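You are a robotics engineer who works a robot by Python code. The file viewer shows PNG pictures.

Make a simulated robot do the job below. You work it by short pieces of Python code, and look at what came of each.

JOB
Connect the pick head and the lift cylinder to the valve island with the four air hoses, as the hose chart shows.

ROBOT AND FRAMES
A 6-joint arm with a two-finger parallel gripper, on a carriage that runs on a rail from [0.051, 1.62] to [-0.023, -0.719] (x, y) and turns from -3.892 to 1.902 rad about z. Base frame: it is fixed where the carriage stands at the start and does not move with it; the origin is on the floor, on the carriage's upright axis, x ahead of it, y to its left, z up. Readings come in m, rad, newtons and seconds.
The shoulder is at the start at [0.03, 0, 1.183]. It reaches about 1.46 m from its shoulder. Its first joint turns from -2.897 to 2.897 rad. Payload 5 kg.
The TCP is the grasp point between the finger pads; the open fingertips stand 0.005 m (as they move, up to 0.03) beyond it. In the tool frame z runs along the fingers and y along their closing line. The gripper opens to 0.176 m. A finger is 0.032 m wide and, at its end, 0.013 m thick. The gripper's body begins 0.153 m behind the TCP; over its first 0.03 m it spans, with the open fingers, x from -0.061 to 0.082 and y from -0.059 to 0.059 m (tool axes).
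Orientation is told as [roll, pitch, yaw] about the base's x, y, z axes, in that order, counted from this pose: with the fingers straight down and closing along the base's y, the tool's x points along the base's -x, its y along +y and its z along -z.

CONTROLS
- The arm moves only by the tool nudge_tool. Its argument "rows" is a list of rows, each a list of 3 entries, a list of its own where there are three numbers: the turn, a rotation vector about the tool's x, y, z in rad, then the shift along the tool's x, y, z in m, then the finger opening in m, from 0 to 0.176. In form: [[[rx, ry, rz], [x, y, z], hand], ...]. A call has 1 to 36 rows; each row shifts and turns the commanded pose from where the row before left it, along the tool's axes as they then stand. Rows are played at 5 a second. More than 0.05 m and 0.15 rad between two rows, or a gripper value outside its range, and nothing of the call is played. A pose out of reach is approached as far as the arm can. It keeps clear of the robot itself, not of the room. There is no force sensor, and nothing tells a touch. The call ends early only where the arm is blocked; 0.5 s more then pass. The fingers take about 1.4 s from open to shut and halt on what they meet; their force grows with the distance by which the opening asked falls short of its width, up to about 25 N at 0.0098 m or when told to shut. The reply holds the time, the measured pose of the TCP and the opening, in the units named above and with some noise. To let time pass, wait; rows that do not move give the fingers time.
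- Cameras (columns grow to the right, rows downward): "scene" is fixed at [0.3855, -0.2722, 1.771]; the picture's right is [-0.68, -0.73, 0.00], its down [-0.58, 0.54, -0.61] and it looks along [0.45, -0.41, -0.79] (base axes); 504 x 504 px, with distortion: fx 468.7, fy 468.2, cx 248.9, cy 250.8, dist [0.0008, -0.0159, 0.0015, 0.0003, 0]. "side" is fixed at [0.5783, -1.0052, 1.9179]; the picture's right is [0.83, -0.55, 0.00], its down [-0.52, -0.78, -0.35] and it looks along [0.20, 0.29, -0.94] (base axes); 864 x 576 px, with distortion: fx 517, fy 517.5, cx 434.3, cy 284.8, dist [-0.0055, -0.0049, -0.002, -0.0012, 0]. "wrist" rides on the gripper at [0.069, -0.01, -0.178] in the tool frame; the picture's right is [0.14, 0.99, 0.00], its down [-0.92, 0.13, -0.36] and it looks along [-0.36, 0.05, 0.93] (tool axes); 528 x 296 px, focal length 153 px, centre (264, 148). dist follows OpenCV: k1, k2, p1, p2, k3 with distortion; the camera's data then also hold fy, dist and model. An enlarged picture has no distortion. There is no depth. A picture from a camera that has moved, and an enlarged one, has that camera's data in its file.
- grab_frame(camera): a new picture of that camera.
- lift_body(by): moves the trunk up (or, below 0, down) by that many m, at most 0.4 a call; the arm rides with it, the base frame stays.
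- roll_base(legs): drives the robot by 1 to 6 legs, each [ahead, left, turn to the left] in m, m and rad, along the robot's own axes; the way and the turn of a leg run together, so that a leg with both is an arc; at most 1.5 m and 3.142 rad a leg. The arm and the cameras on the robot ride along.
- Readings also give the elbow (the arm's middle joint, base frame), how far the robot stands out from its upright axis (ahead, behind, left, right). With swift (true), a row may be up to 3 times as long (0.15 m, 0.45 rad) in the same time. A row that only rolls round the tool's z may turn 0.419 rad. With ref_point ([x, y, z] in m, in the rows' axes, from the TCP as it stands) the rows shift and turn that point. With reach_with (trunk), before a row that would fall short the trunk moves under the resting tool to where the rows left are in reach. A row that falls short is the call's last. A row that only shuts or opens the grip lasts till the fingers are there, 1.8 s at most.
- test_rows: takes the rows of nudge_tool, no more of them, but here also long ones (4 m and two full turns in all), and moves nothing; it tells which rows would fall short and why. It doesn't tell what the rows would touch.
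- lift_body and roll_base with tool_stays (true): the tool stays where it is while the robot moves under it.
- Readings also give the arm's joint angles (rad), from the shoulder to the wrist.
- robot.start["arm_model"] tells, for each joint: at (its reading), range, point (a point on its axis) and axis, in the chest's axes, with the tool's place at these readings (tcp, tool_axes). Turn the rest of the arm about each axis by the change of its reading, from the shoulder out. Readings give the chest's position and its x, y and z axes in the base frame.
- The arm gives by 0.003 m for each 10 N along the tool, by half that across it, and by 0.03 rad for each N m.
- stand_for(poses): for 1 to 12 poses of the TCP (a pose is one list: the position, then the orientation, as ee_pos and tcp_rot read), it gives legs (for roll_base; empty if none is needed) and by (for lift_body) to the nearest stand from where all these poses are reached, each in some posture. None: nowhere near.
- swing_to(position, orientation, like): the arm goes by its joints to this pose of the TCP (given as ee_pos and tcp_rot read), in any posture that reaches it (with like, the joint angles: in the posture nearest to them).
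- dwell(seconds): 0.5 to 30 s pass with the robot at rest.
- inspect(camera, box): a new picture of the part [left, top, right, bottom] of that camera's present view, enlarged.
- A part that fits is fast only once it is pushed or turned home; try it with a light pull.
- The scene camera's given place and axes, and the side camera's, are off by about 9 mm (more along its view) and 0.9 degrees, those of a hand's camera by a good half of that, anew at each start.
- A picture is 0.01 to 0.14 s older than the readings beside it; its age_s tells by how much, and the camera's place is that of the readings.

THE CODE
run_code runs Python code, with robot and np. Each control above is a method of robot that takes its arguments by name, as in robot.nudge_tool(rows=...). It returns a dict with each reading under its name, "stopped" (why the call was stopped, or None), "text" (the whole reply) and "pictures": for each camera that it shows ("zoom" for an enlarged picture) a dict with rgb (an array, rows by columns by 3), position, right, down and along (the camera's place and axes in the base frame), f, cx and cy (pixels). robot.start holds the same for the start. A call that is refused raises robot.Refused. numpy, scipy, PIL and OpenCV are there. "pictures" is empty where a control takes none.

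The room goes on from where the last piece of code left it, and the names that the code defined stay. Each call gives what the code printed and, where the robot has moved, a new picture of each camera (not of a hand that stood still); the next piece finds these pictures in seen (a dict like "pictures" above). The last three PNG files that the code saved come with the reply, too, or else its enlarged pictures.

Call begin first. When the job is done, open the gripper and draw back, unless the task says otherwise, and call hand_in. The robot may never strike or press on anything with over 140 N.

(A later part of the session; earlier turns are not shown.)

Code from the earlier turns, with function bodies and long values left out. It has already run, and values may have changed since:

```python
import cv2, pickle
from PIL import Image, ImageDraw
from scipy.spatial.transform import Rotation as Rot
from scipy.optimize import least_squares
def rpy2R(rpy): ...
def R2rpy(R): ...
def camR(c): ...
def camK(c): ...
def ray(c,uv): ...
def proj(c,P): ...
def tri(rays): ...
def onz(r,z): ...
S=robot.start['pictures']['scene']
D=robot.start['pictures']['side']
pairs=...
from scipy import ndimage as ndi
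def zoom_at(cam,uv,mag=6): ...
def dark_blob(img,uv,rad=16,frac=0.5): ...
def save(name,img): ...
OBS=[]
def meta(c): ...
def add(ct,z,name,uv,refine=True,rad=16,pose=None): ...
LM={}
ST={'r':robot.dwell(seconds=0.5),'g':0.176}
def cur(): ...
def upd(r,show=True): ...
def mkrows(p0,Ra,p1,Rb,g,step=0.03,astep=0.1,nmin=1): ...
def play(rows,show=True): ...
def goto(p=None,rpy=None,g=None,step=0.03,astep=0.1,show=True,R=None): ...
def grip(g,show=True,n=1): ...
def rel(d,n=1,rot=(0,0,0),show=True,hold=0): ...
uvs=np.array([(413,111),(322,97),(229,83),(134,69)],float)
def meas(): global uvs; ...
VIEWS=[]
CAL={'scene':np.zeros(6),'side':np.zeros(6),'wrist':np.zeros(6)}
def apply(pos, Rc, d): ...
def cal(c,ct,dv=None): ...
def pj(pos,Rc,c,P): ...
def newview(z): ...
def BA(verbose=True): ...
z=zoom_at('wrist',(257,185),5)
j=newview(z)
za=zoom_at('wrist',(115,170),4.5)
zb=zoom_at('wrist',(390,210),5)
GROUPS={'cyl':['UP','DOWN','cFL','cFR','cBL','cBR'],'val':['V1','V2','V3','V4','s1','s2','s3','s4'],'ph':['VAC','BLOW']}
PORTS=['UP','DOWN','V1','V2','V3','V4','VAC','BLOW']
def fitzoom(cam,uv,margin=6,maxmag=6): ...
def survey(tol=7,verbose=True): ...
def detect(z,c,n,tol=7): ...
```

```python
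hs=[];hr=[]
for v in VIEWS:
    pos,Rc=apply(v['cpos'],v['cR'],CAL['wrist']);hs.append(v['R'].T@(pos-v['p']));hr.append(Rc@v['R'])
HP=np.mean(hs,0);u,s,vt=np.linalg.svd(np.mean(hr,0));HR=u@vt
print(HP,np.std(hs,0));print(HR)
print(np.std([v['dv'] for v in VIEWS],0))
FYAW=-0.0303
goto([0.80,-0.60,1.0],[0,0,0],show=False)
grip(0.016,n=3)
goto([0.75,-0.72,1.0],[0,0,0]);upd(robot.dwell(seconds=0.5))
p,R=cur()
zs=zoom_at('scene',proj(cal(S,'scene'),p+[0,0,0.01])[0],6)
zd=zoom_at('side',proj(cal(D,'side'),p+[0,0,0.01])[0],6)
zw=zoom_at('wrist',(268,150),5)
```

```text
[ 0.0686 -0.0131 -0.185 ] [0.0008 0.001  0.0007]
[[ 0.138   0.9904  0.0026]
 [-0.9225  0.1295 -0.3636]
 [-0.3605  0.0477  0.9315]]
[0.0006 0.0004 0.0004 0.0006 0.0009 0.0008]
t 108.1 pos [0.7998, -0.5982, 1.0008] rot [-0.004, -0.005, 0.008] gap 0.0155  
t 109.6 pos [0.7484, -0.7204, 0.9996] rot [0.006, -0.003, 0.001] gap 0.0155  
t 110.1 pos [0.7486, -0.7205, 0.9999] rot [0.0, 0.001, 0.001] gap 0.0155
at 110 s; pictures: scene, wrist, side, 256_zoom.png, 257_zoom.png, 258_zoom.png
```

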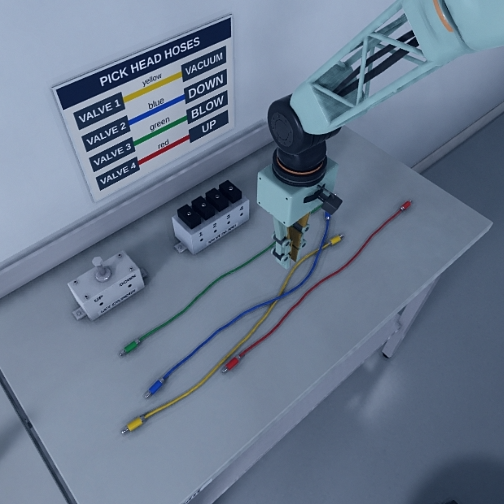

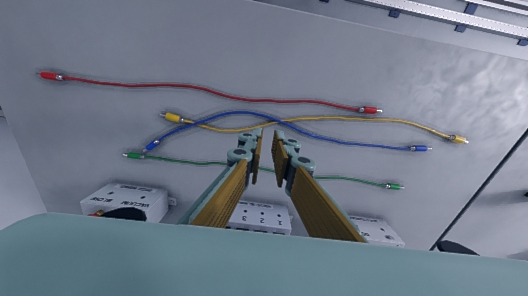

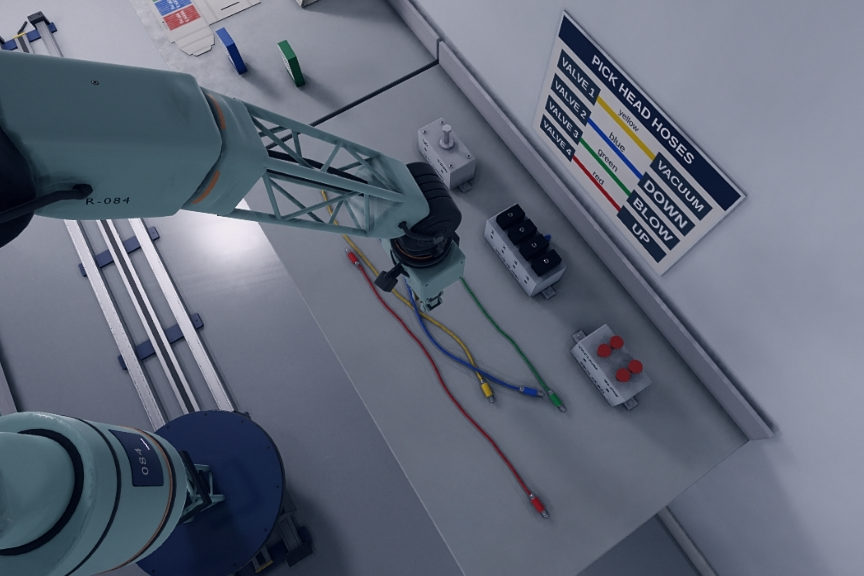

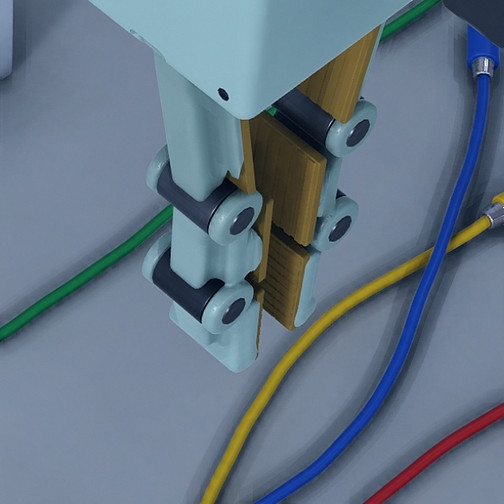

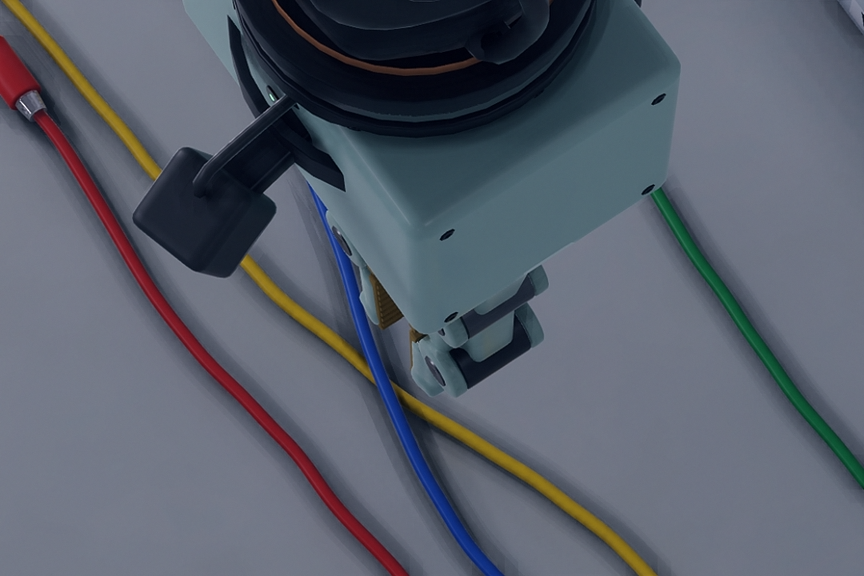

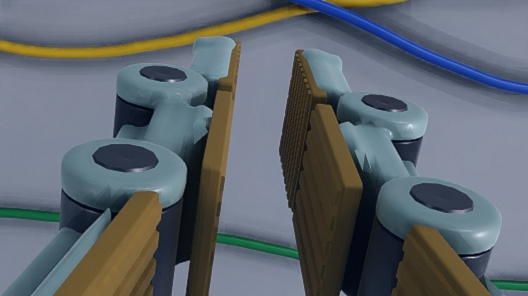

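```python
cs=cal(zs,'scene');cw=cal(zw,'wrist')
Rt=HR.T@camR(cw);Rt=Rt.T; pt=cw['position']-Rt@HP
print(pt,p,R2rpy(Rt))
for n,a,b in [('+y low',(234,312),(384,102)),('+y up',(243,220),(443,197)),('-y low',(339,228),(162,73)),('-y up',(357,133),(125,157)),('-y tip',(293,329),(239,42)),('+y tip',(258,358),(298,50))]:
    P,e=tri([ray(cs,a),ray(cw,b)]);print(n,Rt.T@(P-pt),e)
def wray_tool(z,uv):
    v=HR.T@np.array([(uv[0]-z['cx'])/z['f'],(uv[1]-z['cy'])/z['f'],1]);return HP,v/np.linalg.norm(v)
for uv in [(239,42),(298,50),(280,150)]:
    o,v=wray_tool(zw,uv);print([o+v*(zz-o[2])/v[2] for zz in (0.02,0.025,0.03)])
goto([0.62,-0.66,1.12],[0,0,0],show=False)
PZ={}
for k,(a,b) in pairs.items(): PZ[k]=(zoom_at('scene',a,6),zoom_at('side',b,6))
def crop(z,uv,s=70,k=3):
    im=Image.fromarray(z['rgb']).crop((int(uv[0])-s,int(uv[1])-s,int(uv[0])+s,int(uv[1])+s)).resize((2*s*k,2*s*k),Image.BICUBIC);return np.array(im)
def ctr(z): return (z['rgb'].shape[1]//2,z['rgb'].shape[0]//2)
save('a.png',np.vstack([np.hstack([crop(PZ[k][0],ctr(PZ[k][0]),100,2) for k in ['yL','bL','gL','rL']]),np.hstack([crop(PZ[k][1],ctr(PZ[k][1]),100,2) for k in ['yL','bL','gL','rL']])]))
save('b.png',np.vstack([np.hstack([crop(PZ[k][0],ctr(PZ[k][0]),100,2) for k in ['yR','bR','gR','rR']]),np.hstack([crop(PZ[k][1],ctr(PZ[k][1]),100,2) for k in ['yR','bR','gR','rR']])]))
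```

```text
[ 0.7501 -0.7203  0.9997] [ 0.7486 -0.7205  0.9999] [-0.0002  0.0018  0.0001]
+y low [ 0.0178  0.0263 -0.0176] [0.0004709795976237182, 0.00047097959762362616]
+y up [ 0.0182  0.0276 -0.0689] [0.0003787259944186008, 0.0003787259944184555]
-y low [ 0.0172 -0.0255 -0.0175] [0.0001598633378237955, 0.0001598633378239065]
-y up [ 0.0173 -0.0265 -0.0677] [0.0003042534223116289, 0.0003042534223114118]
-y tip [ 0.0168 -0.0081  0.0252] [0.0007006973853144757, 0.0007006973853141541]
+y tip [0.0165 0.0091 0.0267] [0.0007558921495689248, 0.0007558921495688687]
[array([ 0.0174, -0.008 ,  0.02  ]), array([ 0.0161, -0.0079,  0.025 ]), array([ 0.0149, -0.0077,  0.03  ])]
[array([0.0174, 0.0086, 0.02  ]), array([0.0161, 0.0091, 0.025 ]), array([0.0149, 0.0096, 0.03  ])]
[array([-0.013 ,  0.0083,  0.02  ]), array([-0.015 ,  0.0088,  0.025 ]), array([-0.017 ,  0.0093,  0.03  ])]
at 112 s; pictures: scene, wrist, side, a.png, b.png
```

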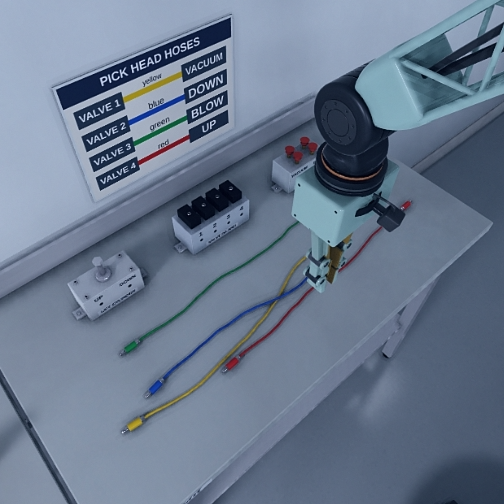

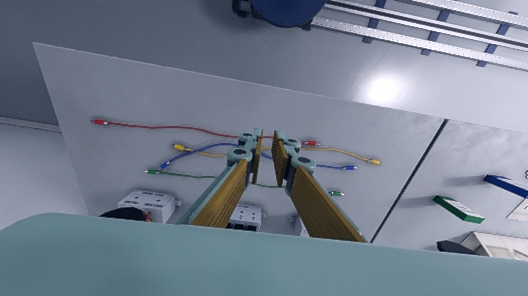

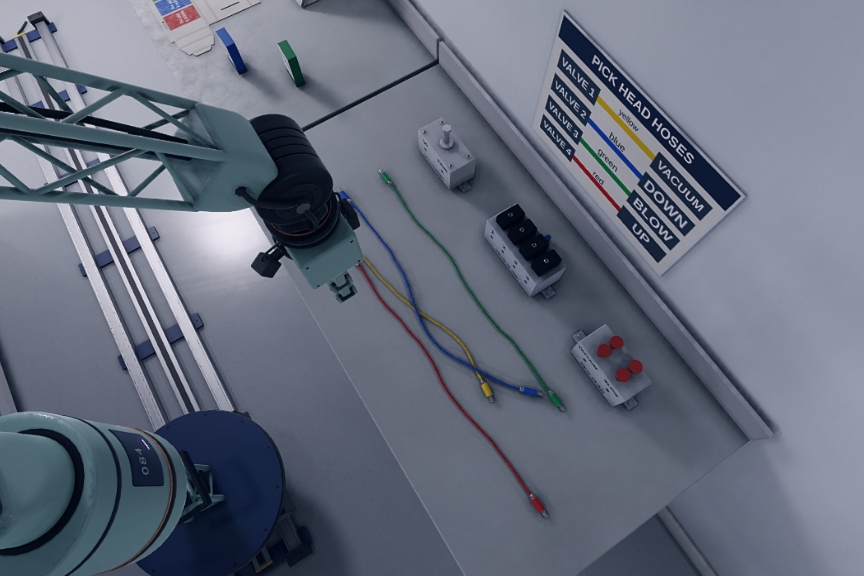

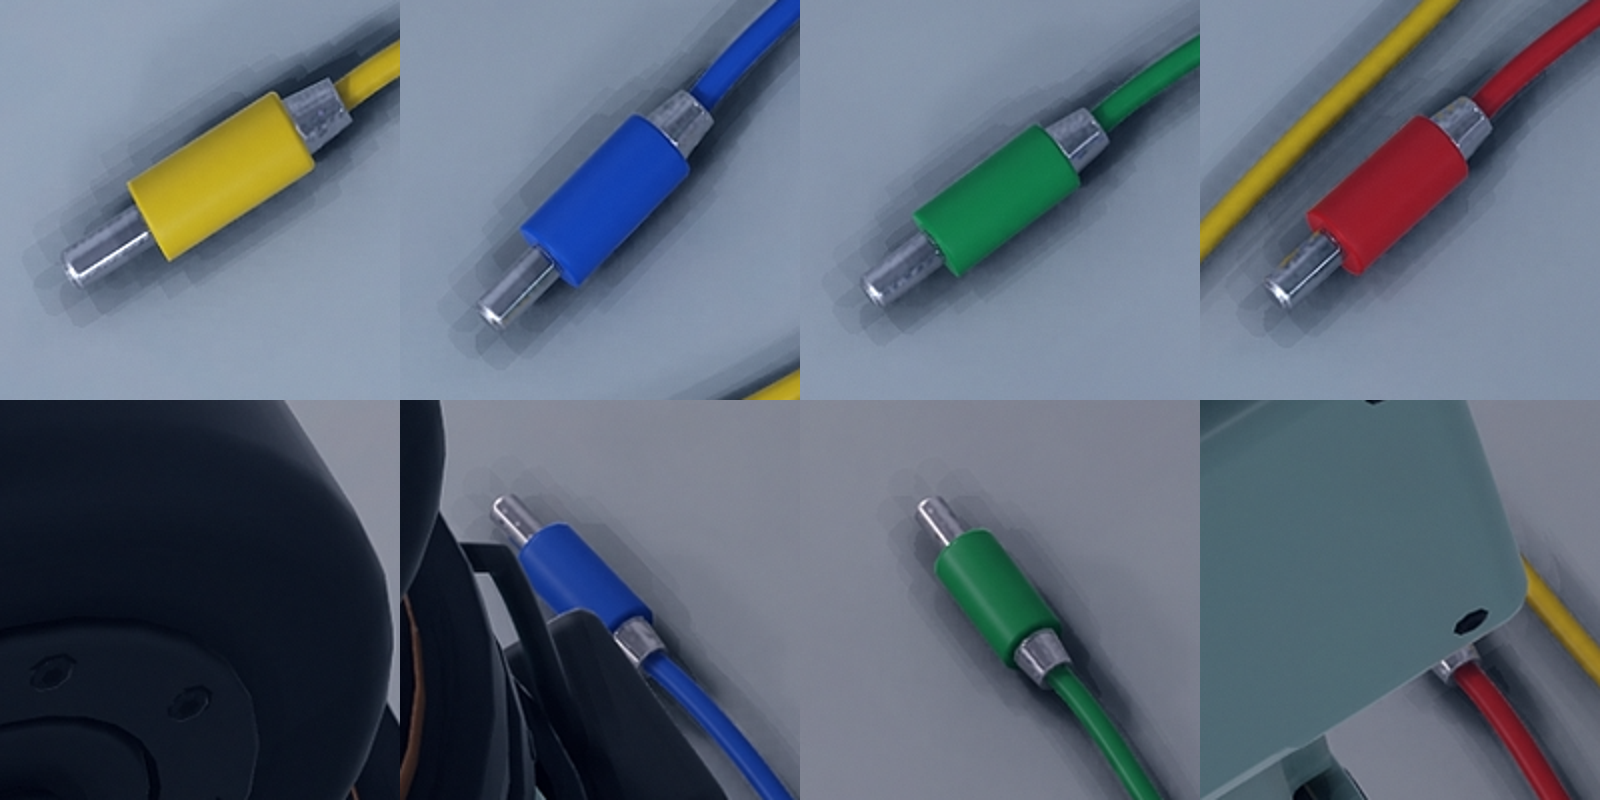

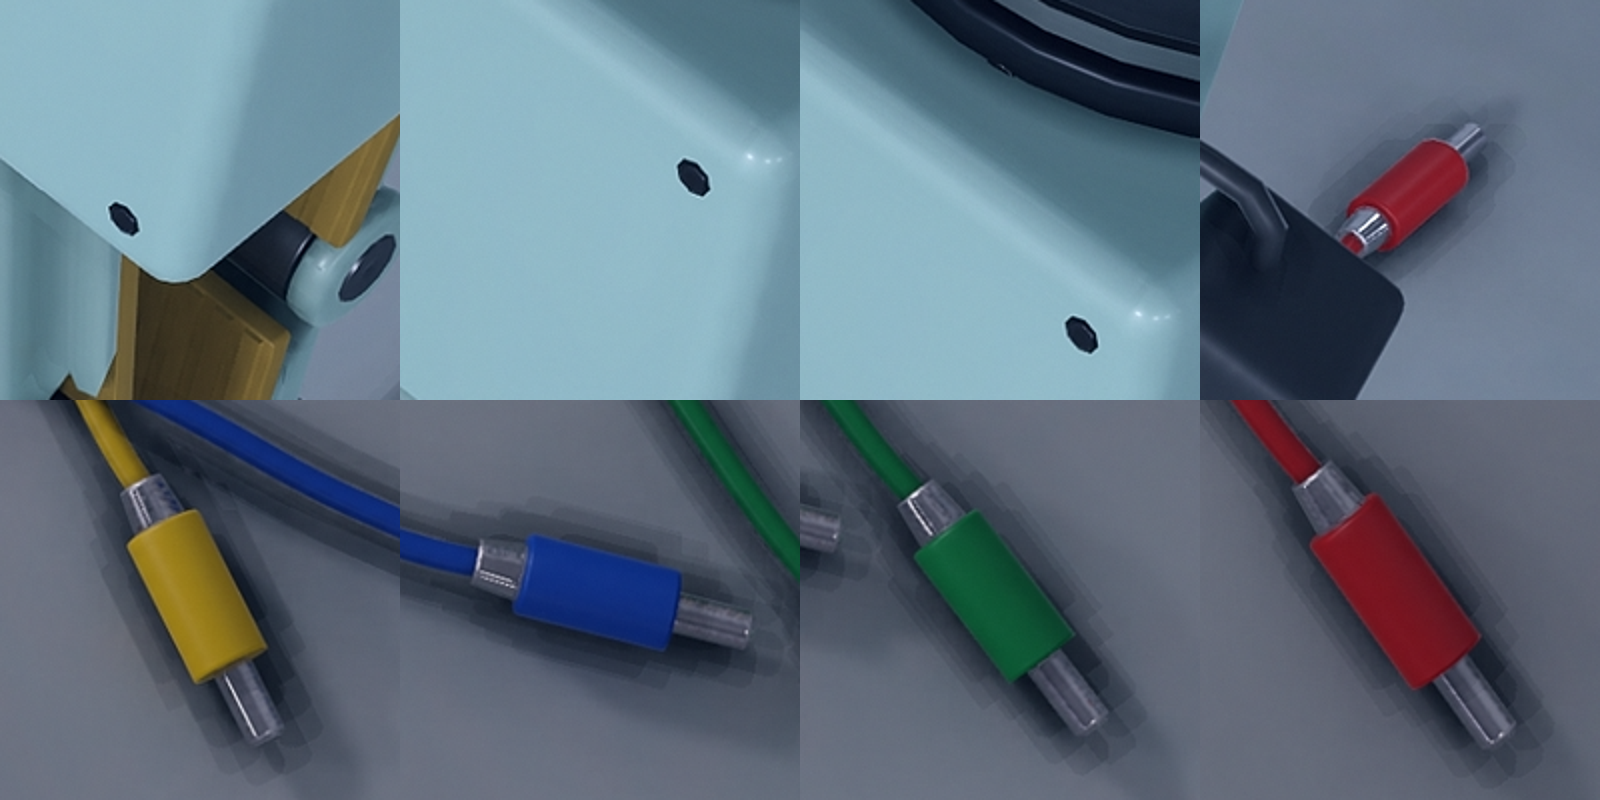

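```python
goto([0.48,-0.66,1.15],[0,0,0],show=False)
for k,(a,b) in pairs.items(): PZ[k]=(zoom_at('scene',a,6),zoom_at('side',b,6))
def cscore(img,col):
    f=ndi.gaussian_filter(img.astype(float),(0.6,0.6,0));r,g,b=f[...,0],f[...,1],f[...,2]
    if col=='r': return r-np.maximum(g,b)+8
    if col=='g': return g-np.maximum(r,b*0.95)+3
    if col=='b': return b-np.maximum(g,r)-18
    if col=='y': return np.minimum(r,g)-b+12
RB,LB,RP,LP=0.008,0.030,0.004,0.015
TH=np.linspace(0,2*np.pi,40,endpoint=False)
def axis(yaw,pit): return np.array([np.cos(yaw)*np.cos(pit),np.sin(yaw)*np.cos(pit),np.sin(pit)])
def circ(c,a,r):
    u=np.cross(a,[0,0,1.]);u/=np.linalg.norm(u);v=np.cross(a,u)
    return c+r*(np.outer(np.cos(TH),u)+np.outer(np.sin(TH),v))
def pjc(c,P): return pj(np.array(c['position']),np.array([c['right'],c['down'],c['along']]),c,P)
NA=np.linspace(0,2*np.pi,180,endpoint=False);NN=np.stack([np.cos(NA),np.sin(NA)],1)
def sdist(c,cen,a,r,L,pts):
    q=pjc(c,np.vstack([circ(cen+a*L/2,a,r),circ(cen-a*L/2,a,r)]))
    h=cv2.convexHull(q.astype(np.float32),returnPoints=False)[:,0];q=q[h]
    e=np.roll(q,-1,0)-q;n=np.stack([e[:,1],-e[:,0]],1);n/=np.linalg.norm(n,axis=1,keepdims=True)+1e-12
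    n*=np.sign(((q-q.mean(0))*n).sum(1))[:,None]
    return (pts@n.T-(q*n).sum(1)).max(1)
def body_contour(z,c,col,cen,a,ex=None):
    s=cscore(z['rgb'],col);u=pjc(c,cen);sc=c['f']/((cen-c['position'])@c['along'])
    yy,xx=np.mgrid[:s.shape[0],:s.shape[1]]
    near=np.hypot(xx-u[0],yy-u[1])<0.026*sc
    top=np.percentile(s[near],95)
    k=3;su=cv2.resize(s*near,None,fx=k,fy=k,interpolation=cv2.INTER_LINEAR)
    m=(su>top*0.35).astype(np.uint8)
    rad=max(1,int(0.0036*sc*k));ker=cv2.getStructuringElement(cv2.MORPH_ELLIPSE,(2*rad+1,)*2)
    core=cv2.erode(m,ker);n,lab=cv2.connectedComponents(m)
    if core.sum()==0: return np.zeros((0,2))
    ys,xs=np.nonzero(core);i=np.argmin(np.hypot(xs/k-u[0],ys/k-u[1]));m=(lab==lab[ys[i],xs[i]]).astype(np.uint8)
    ct=max(cv2.findContours(m,cv2.RETR_EXTERNAL,cv2.CHAIN_APPROX_NONE)[0],key=len)[:,0].astype(float)
    return ((ct+0.5)/k-0.5)[::4]
def fit_plug(ims,col,cen,yaw,pit=0.,free=False,zprior=None,pitsig=0.1,verbose=True):
    cen=np.array(cen,float)
    cts=[body_contour(z,c,col,cen,axis(yaw,pit)) for z,c in ims]
    def res(x):
        rb,lb=(x[5],x[6]) if free else (RB,LB)
        out=[sdist(c,x[:3],axis(x[3],x[4]),rb,lb,ct) for (z,c),ct in zip(ims,cts) if len(ct)]
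        out.append([x[4]/pitsig*3]+([(x[2]-zprior)/0.0002*3] if zprior else []))
        return np.concatenate(out)
    x=np.array([*cen,yaw,pit]+([RB,LB] if free else []));xs=[.001]*3+[.03,.03]+([.001,.001] if free else [])
    for fs in (8,2,0.7): x=least_squares(res,x,loss='soft_l1' if fs>4 else 'cauchy',f_scale=fs,x_scale=xs).x
    if verbose: print(col,x,'med',round(float(np.median(np.abs(res(x)))),2))
    return x
def draw_plug(z,c,cen,a,k=2,s=None,extra=(),at=None):
    img=cv2.resize(z['rgb'],None,fx=k,fy=k,interpolation=cv2.INTER_CUBIC).copy()
    def poly(q,colr): cv2.polylines(img,[np.round(((q+0.5)*k-0.5)*16).astype(np.int32)],True,colr,1,cv2.LINE_AA,4)
    def cyl(c0,c1,r,colr):
        q=pjc(c,np.vstack([circ(c0,a,r),circ(c1,a,r)]));poly(cv2.convexHull(q.astype(np.float32))[:,0],colr)
    if cen is not None:
        cyl(cen-a*LB/2,cen+a*LB/2,RB,(255,0,255));cyl(cen+a*LB/2,cen+a*(LB/2+LP),RP,(255,128,0))
    for q in extra: poly(pjc(c,q),(0,255,255))
    if s:
        u=pjc(c,cen+a*0.008 if at is None else at)*k;img=np.array(Image.fromarray(img).crop((int(u[0])-s,int(u[1])-s,int(u[0])+s,int(u[1])+s)))
    return img
PL={};tiles=[]
y0={'yL':1.57,'bL':1.8,'gL':1.6,'rL':1.6,'yR':-1.7,'bR':-0.8,'gR':-1.5,'rR':-1.5}
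for k,(a,b) in pairs.items():
    ims=[(PZ[k][0],cal(PZ[k][0],'scene')),(PZ[k][1],cal(PZ[k][1],'side'))]
    P,e=tri([ray(cal(S,'scene'),a),ray(cal(D,'side'),b)])
    x=fit_plug(ims,k[0],P,y0[k],free=True);PL[k]=x
    tiles.append(np.vstack([draw_plug(z,c,x[:3],axis(x[3],x[4]),2,190) for z,c in ims]))
save('a.png',np.hstack(tiles[:4]));save('b.png',np.hstack(tiles[4:]))
```

```text
y [ 0.726  -0.2933  0.8577  1.4166 -0.0545  0.0068  0.0253] med 0.2
b [ 0.7584 -0.3656  0.859   1.7386  0.1032  0.0069  0.0242] med 0.23
g [ 0.8652 -0.378   0.8577  1.5731 -0.0027  0.0067  0.0255] med 0.17
r [ 0.6928 -0.5117  0.858   1.6058  0.0051  0.0068  0.0247] med 0.2
y [ 0.7652 -0.917   0.8579 -1.7301 -0.0123  0.0068  0.0254] med 0.12
b [ 0.8359 -0.9699  0.8574 -0.851   0.0045  0.0069  0.025 ] med 0.13
g [ 0.8681 -1.0124  0.8575 -1.5551 -0.033   0.0067  0.0256] med 0.16
r [ 0.7165 -1.1463  0.8568 -1.5548 -0.0024  0.0068  0.0249] med 0.15
at 113 s; pictures: scene, wrist, side, a.png, b.png
```

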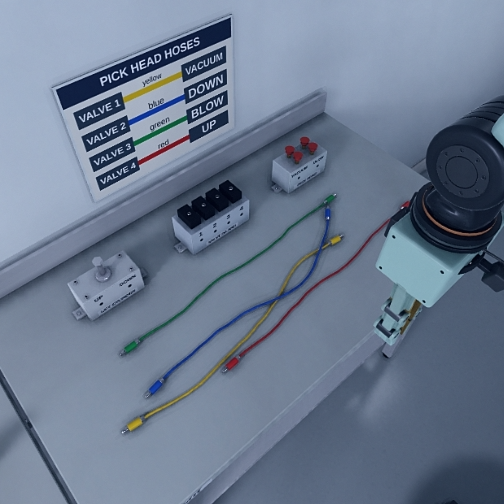

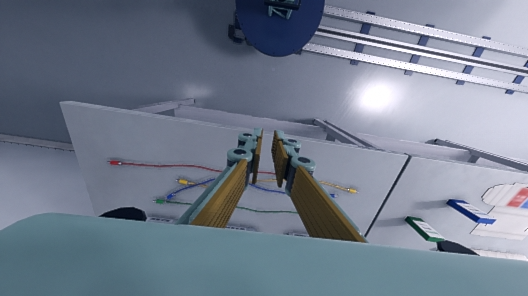

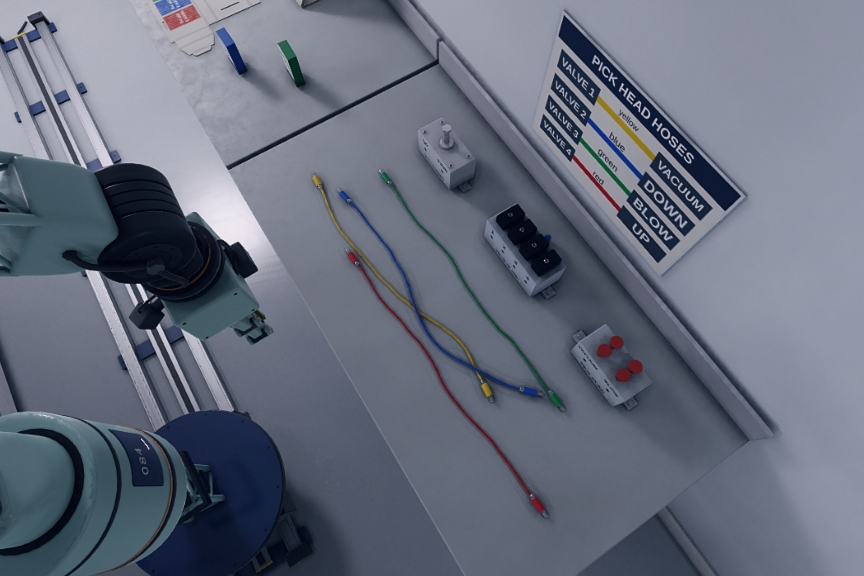

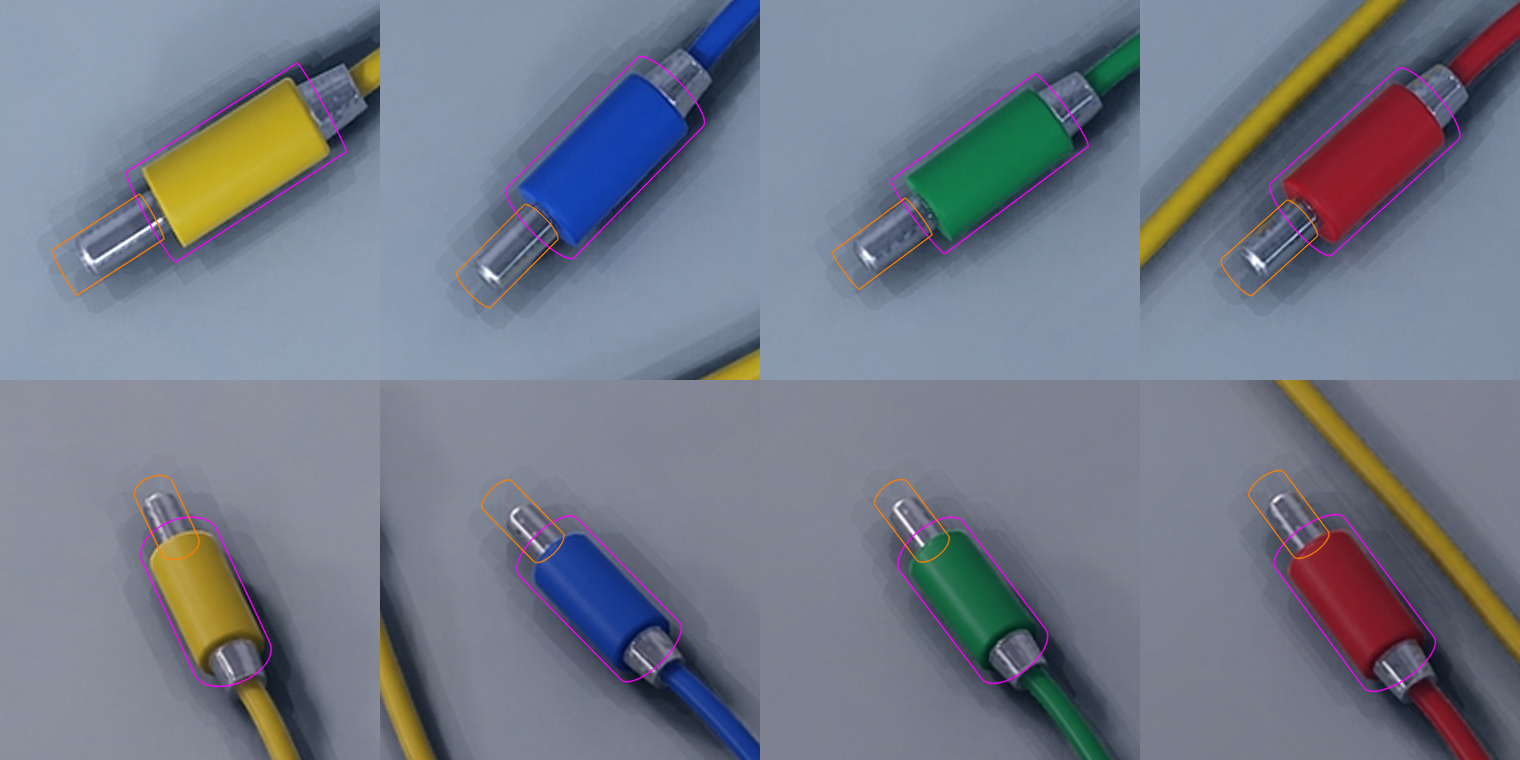

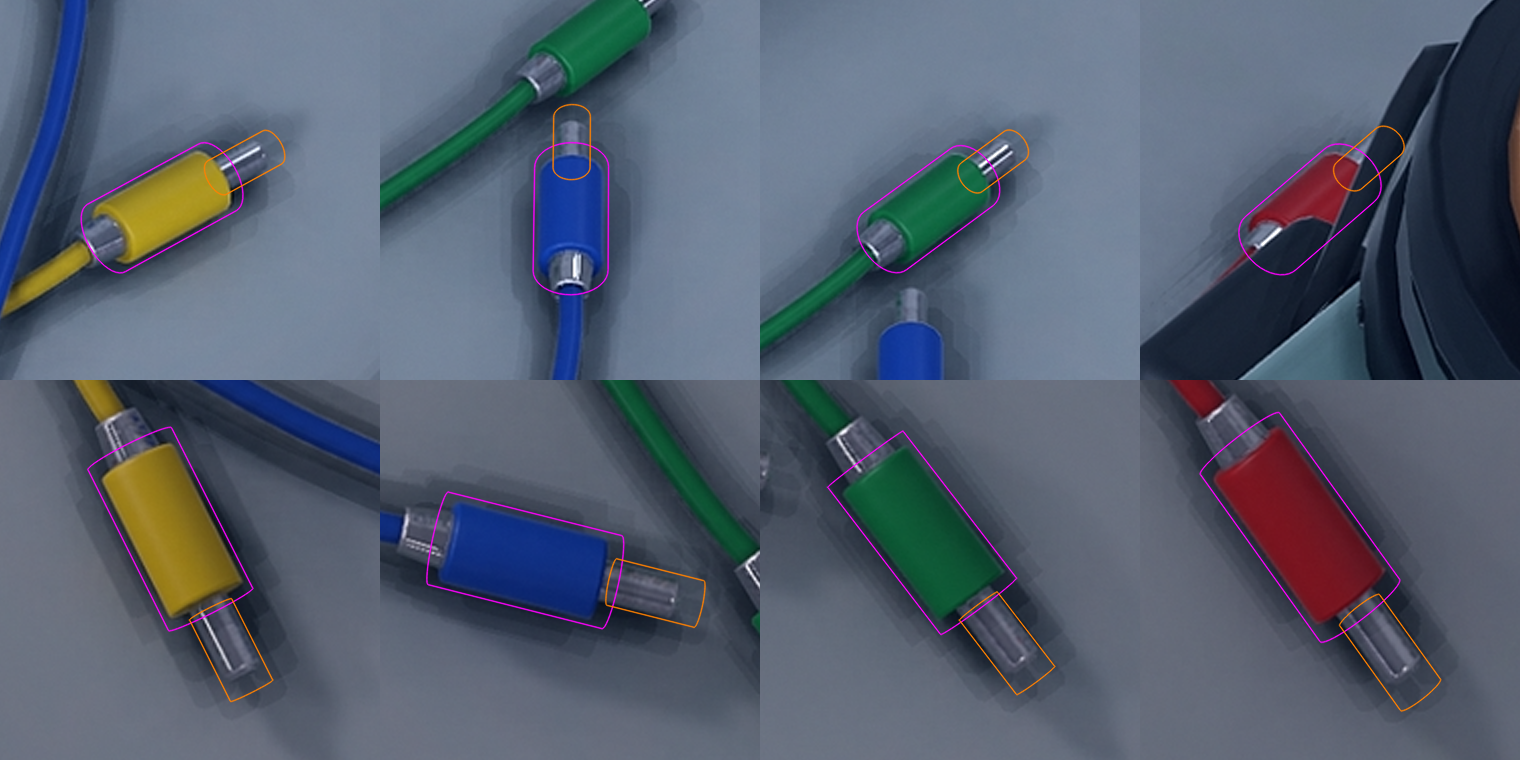

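```python
RB,LB,RP,LP=0.00678,0.0253,0.0035,0.013
ZT=0.851;ZP=0.8577
cS,cD=cal(S,'scene'),cal(D,'side')
for uv in [(491,228),(327,113),(190,498),(75,503)]: print('table',onz(ray(cS,uv),ZT))
for uv in [(228,167),(750,440),(465,574),(238,72),(298,84)]: print('side',onz(ray(cD,uv),ZT))
def wframe(): return robot.grab_frame(camera='wrist')['pictures']['wrist']
def tool_from_cam(c):
    Rt=(HR.T@camR(c)).T; return c['position']-Rt@HP,Rt
def est():
    p1,R1=tool_from_cam(cal(wframe(),'wrist'));p0,_=cur();return (p0+p1)/2,R1
CM={}
def sync(): CM['p'],CM['R']=est()
def report(tag=''):
    p,R=est();print(tag,'t',ST['r']['t'],'p',p,'rpy',R2rpy(R),'err mm',(p-CM['p'])*1000,'rot',Rot.from_matrix(R@CM['R'].T).as_rotvec(),'gap',ST['r']['finger_gap']);return p,R
def mv(p=None,rpy=None,g=None,step=0.025,astep=0.1,R=None,show=True,nmin=1,hold=0):
    if g is not None: ST['g']=g
    p1=CM['p'] if p is None else np.array(p,float)
    Rb=R if R is not None else (CM['R'] if rpy is None else rpy2R(rpy))
    rows=mkrows(CM['p'],CM['R'],p1,Rb,ST['g'],step,astep,nmin)+[[[0,0,0],[0,0,0],float(ST['g'])]]*hold
    r=play(rows,False);CM['p'],CM['R']=p1,Rb
    if r['stopped'] or 'short' in r['text']: print('!!',r['text']);sync()
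    if show: report()
    return r
sync()
x=PL['gR']
mv([0.7,-0.8,1.05],[0,0,-0.5],g=0.03)
mv([0.8,-0.9,1.0],[0,0,-1.0])
mv([x[0],x[1]-0.012,0.97],[0,0,x[3]])
mv([x[0],x[1]-0.012,0.95])
mv([x[0],x[1]-0.012,0.93])
zw=zoom_at('wrist',(268,140),4)
```

```text
table [ 0.5234 -1.2513  0.851 ]
table [ 1.1261 -1.2951  0.851 ]
table [ 0.5562 -0.2926  0.851 ]
table [ 0.6858 -0.139   0.851 ]
side [ 0.5688 -0.1323  0.851 ]
side [ 1.1388 -1.2948  0.851 ]
side [ 0.5348 -1.164   0.851 ]
side [0.721  0.1168 0.851 ]
side [ 0.8314 -0.0071  0.851 ]
 t 116.1 p [ 0.7024 -0.803   1.0485] rpy [-0.0055  0.0154 -0.4937] err mm [ 2.3517 -3.0449 -1.4997] rot [0.0025 0.0162 0.0063] gap 0.0297
 t 117.9 p [ 0.8002 -0.8998  0.9964] rpy [-0.0159  0.01   -0.9942] err mm [ 0.1662  0.2457 -3.6096] rot [-0.0002  0.0188  0.0059] gap 0.0297
 t 119.7 p [ 0.8677 -1.0274  0.9658] rpy [-0.0107 -0.0029 -1.5516] err mm [-0.4614 -3.0564 -4.2482] rot [-0.0031  0.0106  0.0035] gap 0.0297
 t 120.4 p [ 0.8661 -1.026   0.945 ] rpy [-0.0112 -0.0031 -1.5539] err mm [-2.0828 -1.634  -4.9934] rot [-0.0033  0.0111  0.0012] gap 0.0297
 t 121.1 p [ 0.868  -1.0277  0.9282] rpy [-0.0105 -0.0036 -1.5534] err mm [-0.1594 -3.3757 -1.7736] rot [-0.0038  0.0105  0.0017] gap 0.0297
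at 121 s; pictures: scene, wrist, side, 307_zoom.png
```

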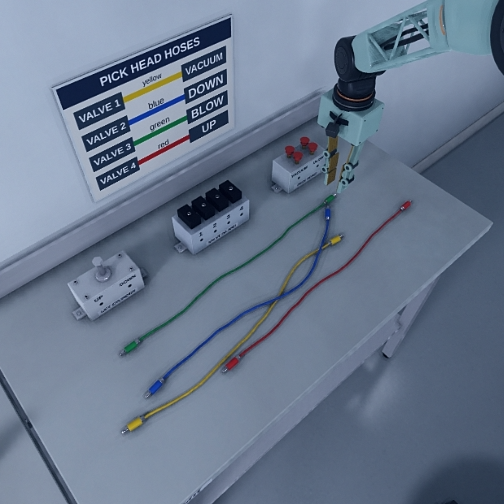

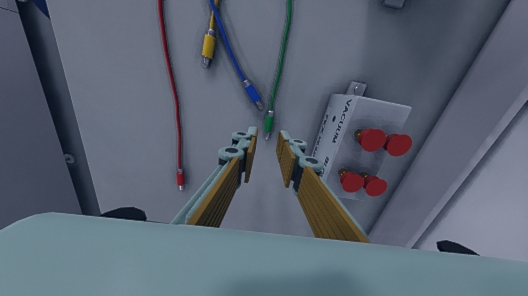

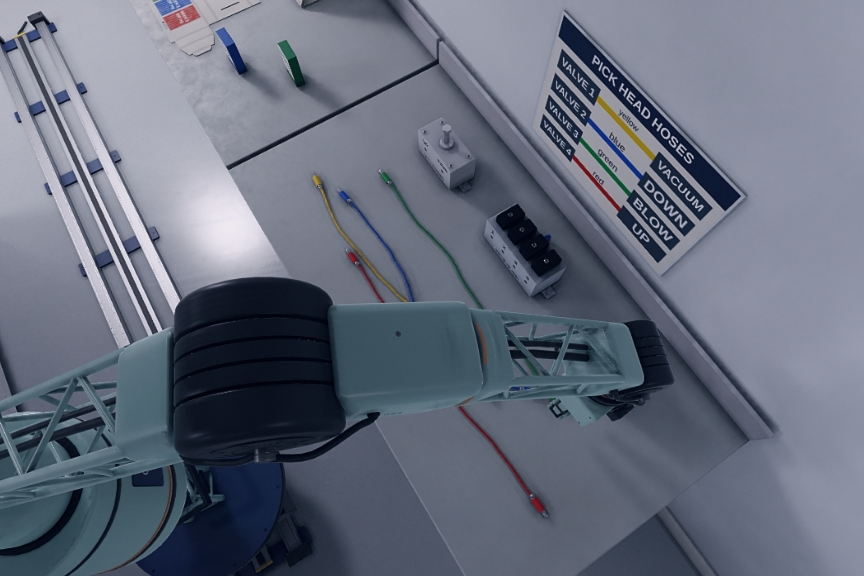

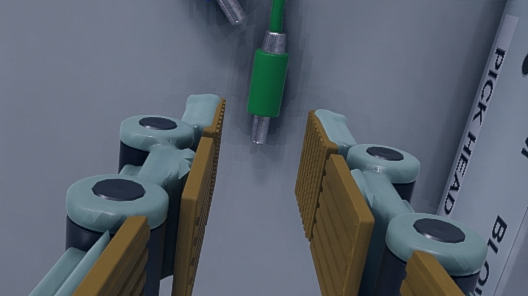

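```python
def dw(s=0.5): upd(robot.dwell(seconds=s),False)
def adapt(a=0.7):
    p,R=est();e=p-CM['p'];er=Rot.from_matrix(R@CM['R'].T).as_rotvec()
    CM['p']=CM['p']+a*e;CM['R']=Rot.from_rotvec(a*er).as_matrix()@CM['R'];return e,er
def settle(p=None,rpy=None,R=None,n=3,tol=0.0013,rtol=0.004,show=True):
    p=CM['p'].copy() if p is None else np.array(p,float)
    R=R if R is not None else (CM['R'].copy() if rpy is None else rpy2R(rpy))
    for i in range(n):
        mv(p,R=R,show=False);dw()
        pe,Re=est()
        if np.linalg.norm(pe-p)<tol and np.linalg.norm(Rot.from_matrix(Re@R.T).as_rotvec())<rtol: break
        if i<n-1: adapt(0.9 if i==0 else 0.6)
    if show: report('settled(%d)'%i)
dw();report();dw();report()
settle([x[0],x[1]-0.012,0.92],[0,0,x[3]])
zw=zoom_at('wrist',(268,135),5);cw=cal(zw,'wrist')
zs=zoom_at('scene',proj(cS,x[:3])[0],6)
f1=fit_plug([(zw,cw)],'g',x[:3],x[3]);f2=fit_plug([(zw,cw),(zs,cal(zs,'scene'))],'g',x[:3],x[3]);f3=fit_plug([(zw,cw)],'g',x[:3],x[3],zprior=ZP,pitsig=0.01)
save('a.png',draw_plug(zw,cw,f3[:3],axis(f3[3],f3[4]),2))
```

```text
t 121.6 p [ 0.8679 -1.0275  0.9265] rpy [-0.0103 -0.005  -1.5531] err mm [-0.2272 -3.0983 -3.474 ] rot [-0.0052  0.0102  0.002 ] gap 0.0297
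 t 122.1 p [ 0.868  -1.0275  0.9265] rpy [-0.0101 -0.0051 -1.5531] err mm [-0.1128 -3.1069 -3.4699] rot [-0.0053  0.01    0.0019] gap 0.0297
settled(2) t 125.3 p [ 0.8692 -1.0242  0.9199] rpy [ 0.0007 -0.0009 -1.5586] err mm [ 1.052   0.2024 -0.119 ] rot [-0.0009 -0.0007 -0.0035] gap 0.0297
g [ 0.8692 -1.0135  0.8543 -1.5749  0.1237] med 0.19
g [ 0.8692 -1.0132  0.8554 -1.5803  0.1038] med 0.38
g [ 0.869  -1.0126  0.8577 -1.577   0.1606] med 0.33
at 125 s; pictures: scene, wrist, side, a.png
```

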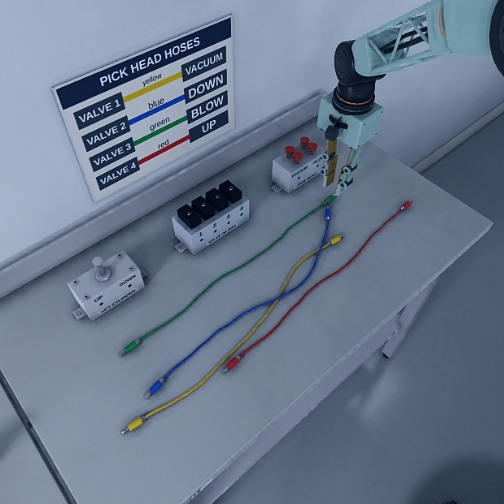

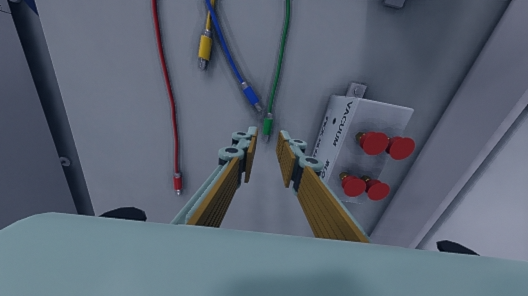

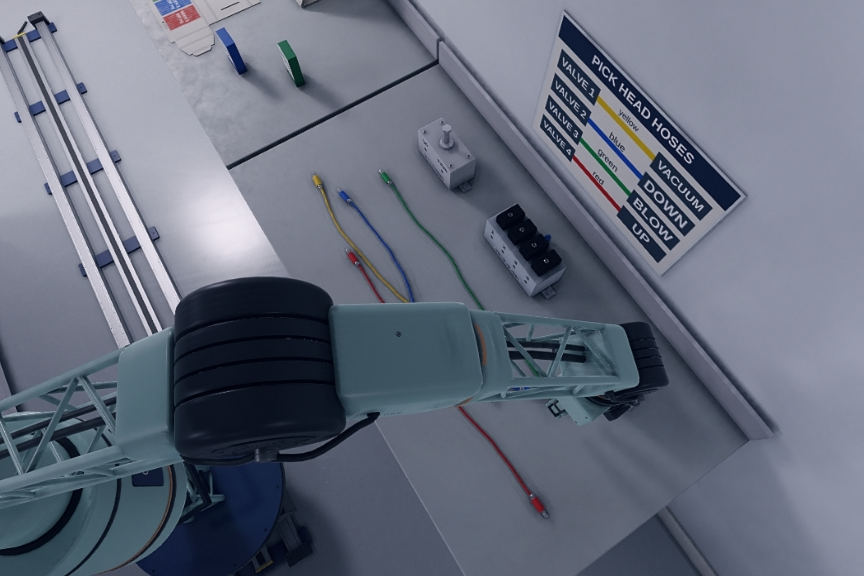

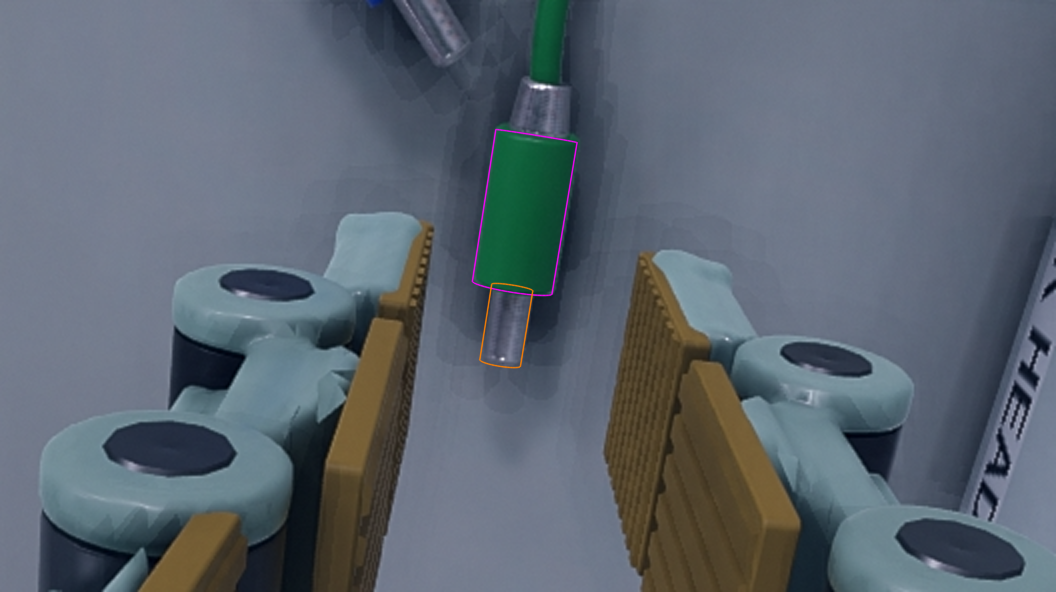

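```python
mv([0.8687,-1.0195,0.89],[0,0,-1.565],step=0.01);dw();report()
mv([0.8687,-1.0195,0.880],step=0.005);dw();report()
zw0=zoom_at('wrist',(268,150),5)
grip(0.0,n=2);dw();report()
zw=zoom_at('wrist',(268,150),5)
zs=zoom_at('scene',proj(cS,x[:3]+[0,0,0.01])[0],6)
```

```text
t 126.5 p [ 0.8679 -1.0191  0.8907] rpy [-0.0009 -0.001  -1.5669] err mm [-0.8211  0.4306  0.6763] rot [-0.001   0.0008 -0.0019] gap 0.0297
 t 127.0 p [ 0.8681 -1.0195  0.8903] rpy [-0.0006 -0.0007 -1.5668] err mm [-0.645  -0.0434  0.2676] rot [-0.0007  0.0006 -0.0018] gap 0.0297
 t 127.9 p [ 0.8687 -1.0198  0.8808] rpy [-0.0011 -0.0006 -1.5662] err mm [ 0.0324 -0.2808  0.8115] rot [-0.0006  0.0011 -0.0012] gap 0.0297
 t 128.4 p [ 0.8687 -1.0198  0.8811] rpy [-0.0004 -0.001  -1.5662] err mm [ 0.0467 -0.2602  1.0764] rot [-0.001   0.0004 -0.0012] gap 0.0297
t 129.3 pos [0.8689, -1.0204, 0.881] rot [-0.004, -0.001, -1.568] gap 0.014  
 t 129.8 p [ 0.8687 -1.0198  0.8811] rpy [-0.0004 -0.0011 -1.5661] err mm [ 0.0474 -0.3201  1.0802] rot [-0.0011  0.0004 -0.0011] gap 0.014
at 130 s; pictures: scene, wrist, side, 336_zoom.png, 340_zoom.png, 341_zoom.png
```

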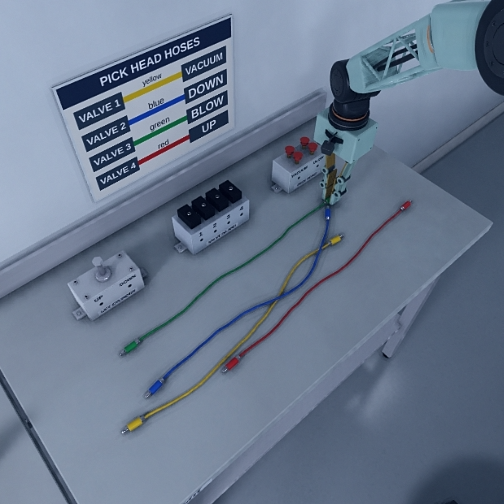

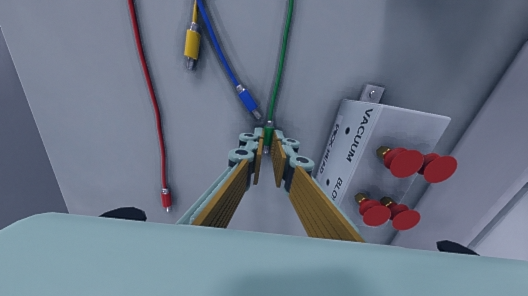

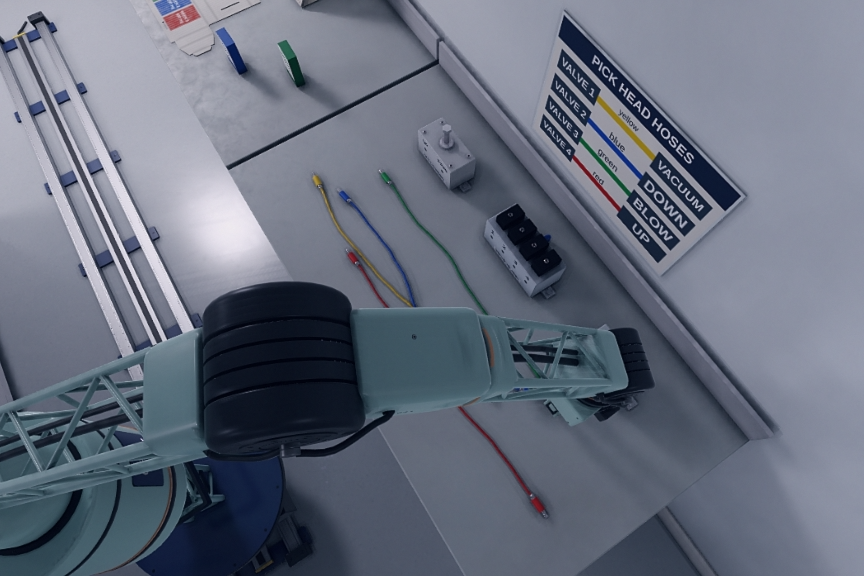

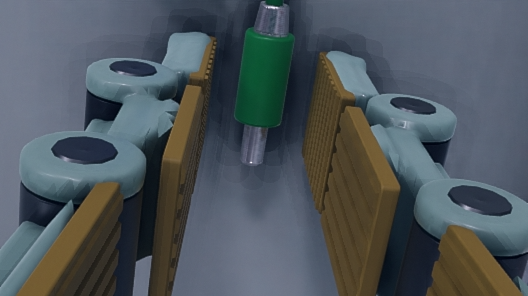

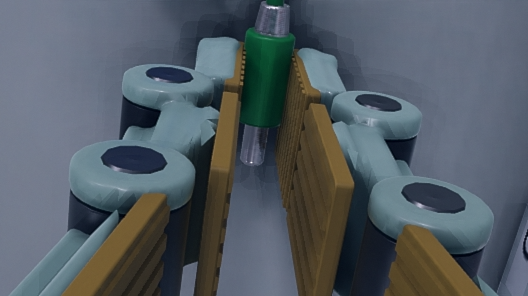

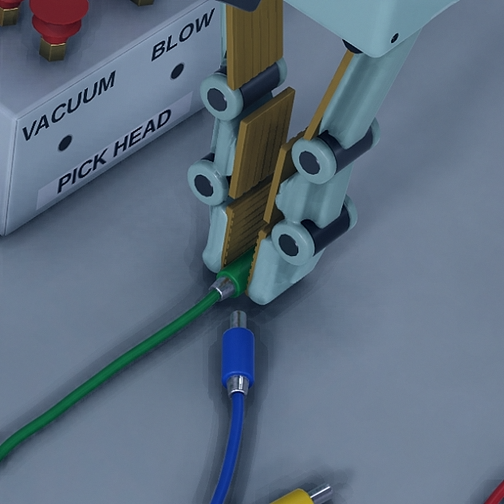

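```python
mv([0.8687,-1.025,0.90],step=0.008)
zw1=zoom_at('wrist',(268,150),5)
mv([0.855,-1.225,0.90],step=0.015);dw();report()
zw=zoom_at('wrist',(268,150),5)
```

```text
t 130.8 p [ 0.8689 -1.0253  0.9003] rpy [-0.0027  0.001  -1.5686] err mm [ 0.1547 -0.2994  0.2989] rot [ 0.001   0.0027 -0.0036] gap 0.014
 t 134.0 p [ 0.8525 -1.2248  0.9012] rpy [ 0.003  -0.0009 -1.5666] err mm [-2.4658  0.1971  1.2395] rot [-0.0009 -0.003  -0.0016] gap 0.014
 t 134.6 p [ 0.8525 -1.2248  0.9014] rpy [ 0.0024 -0.0009 -1.5667] err mm [-2.5267  0.2405  1.3886] rot [-0.0009 -0.0024 -0.0017] gap 0.014
at 135 s; pictures: scene, wrist, side, 345_zoom.png, 350_zoom.png
```

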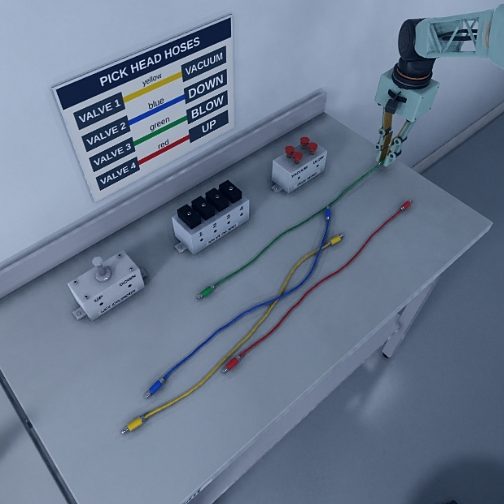

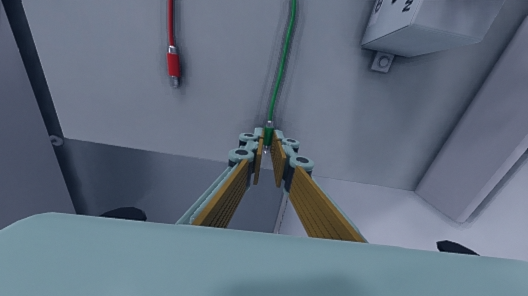

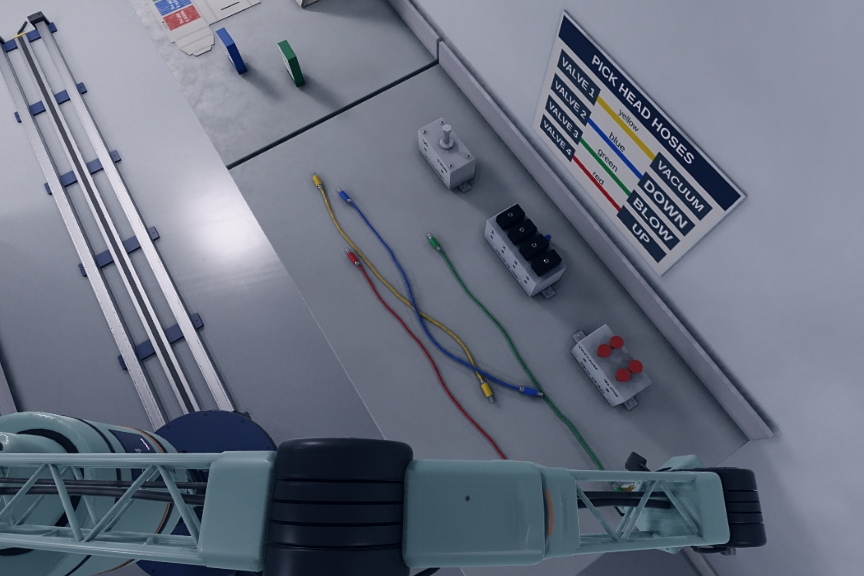

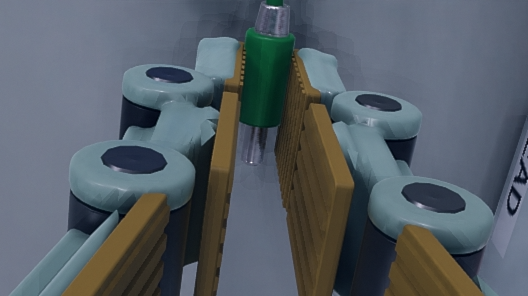

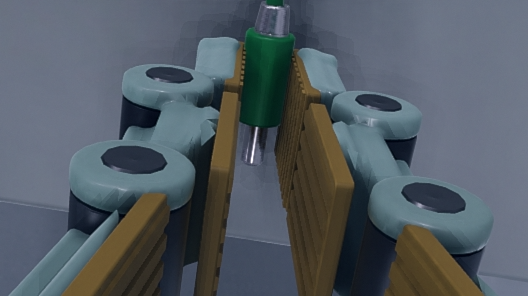

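```python
mv([0.86,-1.20,0.98],step=0.012,show=False)
mv([0.925,-1.21,0.98],step=0.012,show=False)
mv([0.92,-1.225,0.90],step=0.012);dw();report()
```

```text
t 139.8 p [ 0.9189 -1.2248  0.9008] rpy [ 0.0015 -0.0037 -1.5665] err mm [-1.1443  0.1988  0.779 ] rot [-0.0036 -0.0016 -0.0015] gap 0.014
 t 140.4 p [ 0.9188 -1.2247  0.9008] rpy [ 0.0009 -0.0036 -1.5665] err mm [-1.1987  0.2575  0.7725] rot [-0.0036 -0.0009 -0.0015] gap 0.014
at 140 s; pictures: scene, wrist, side
```

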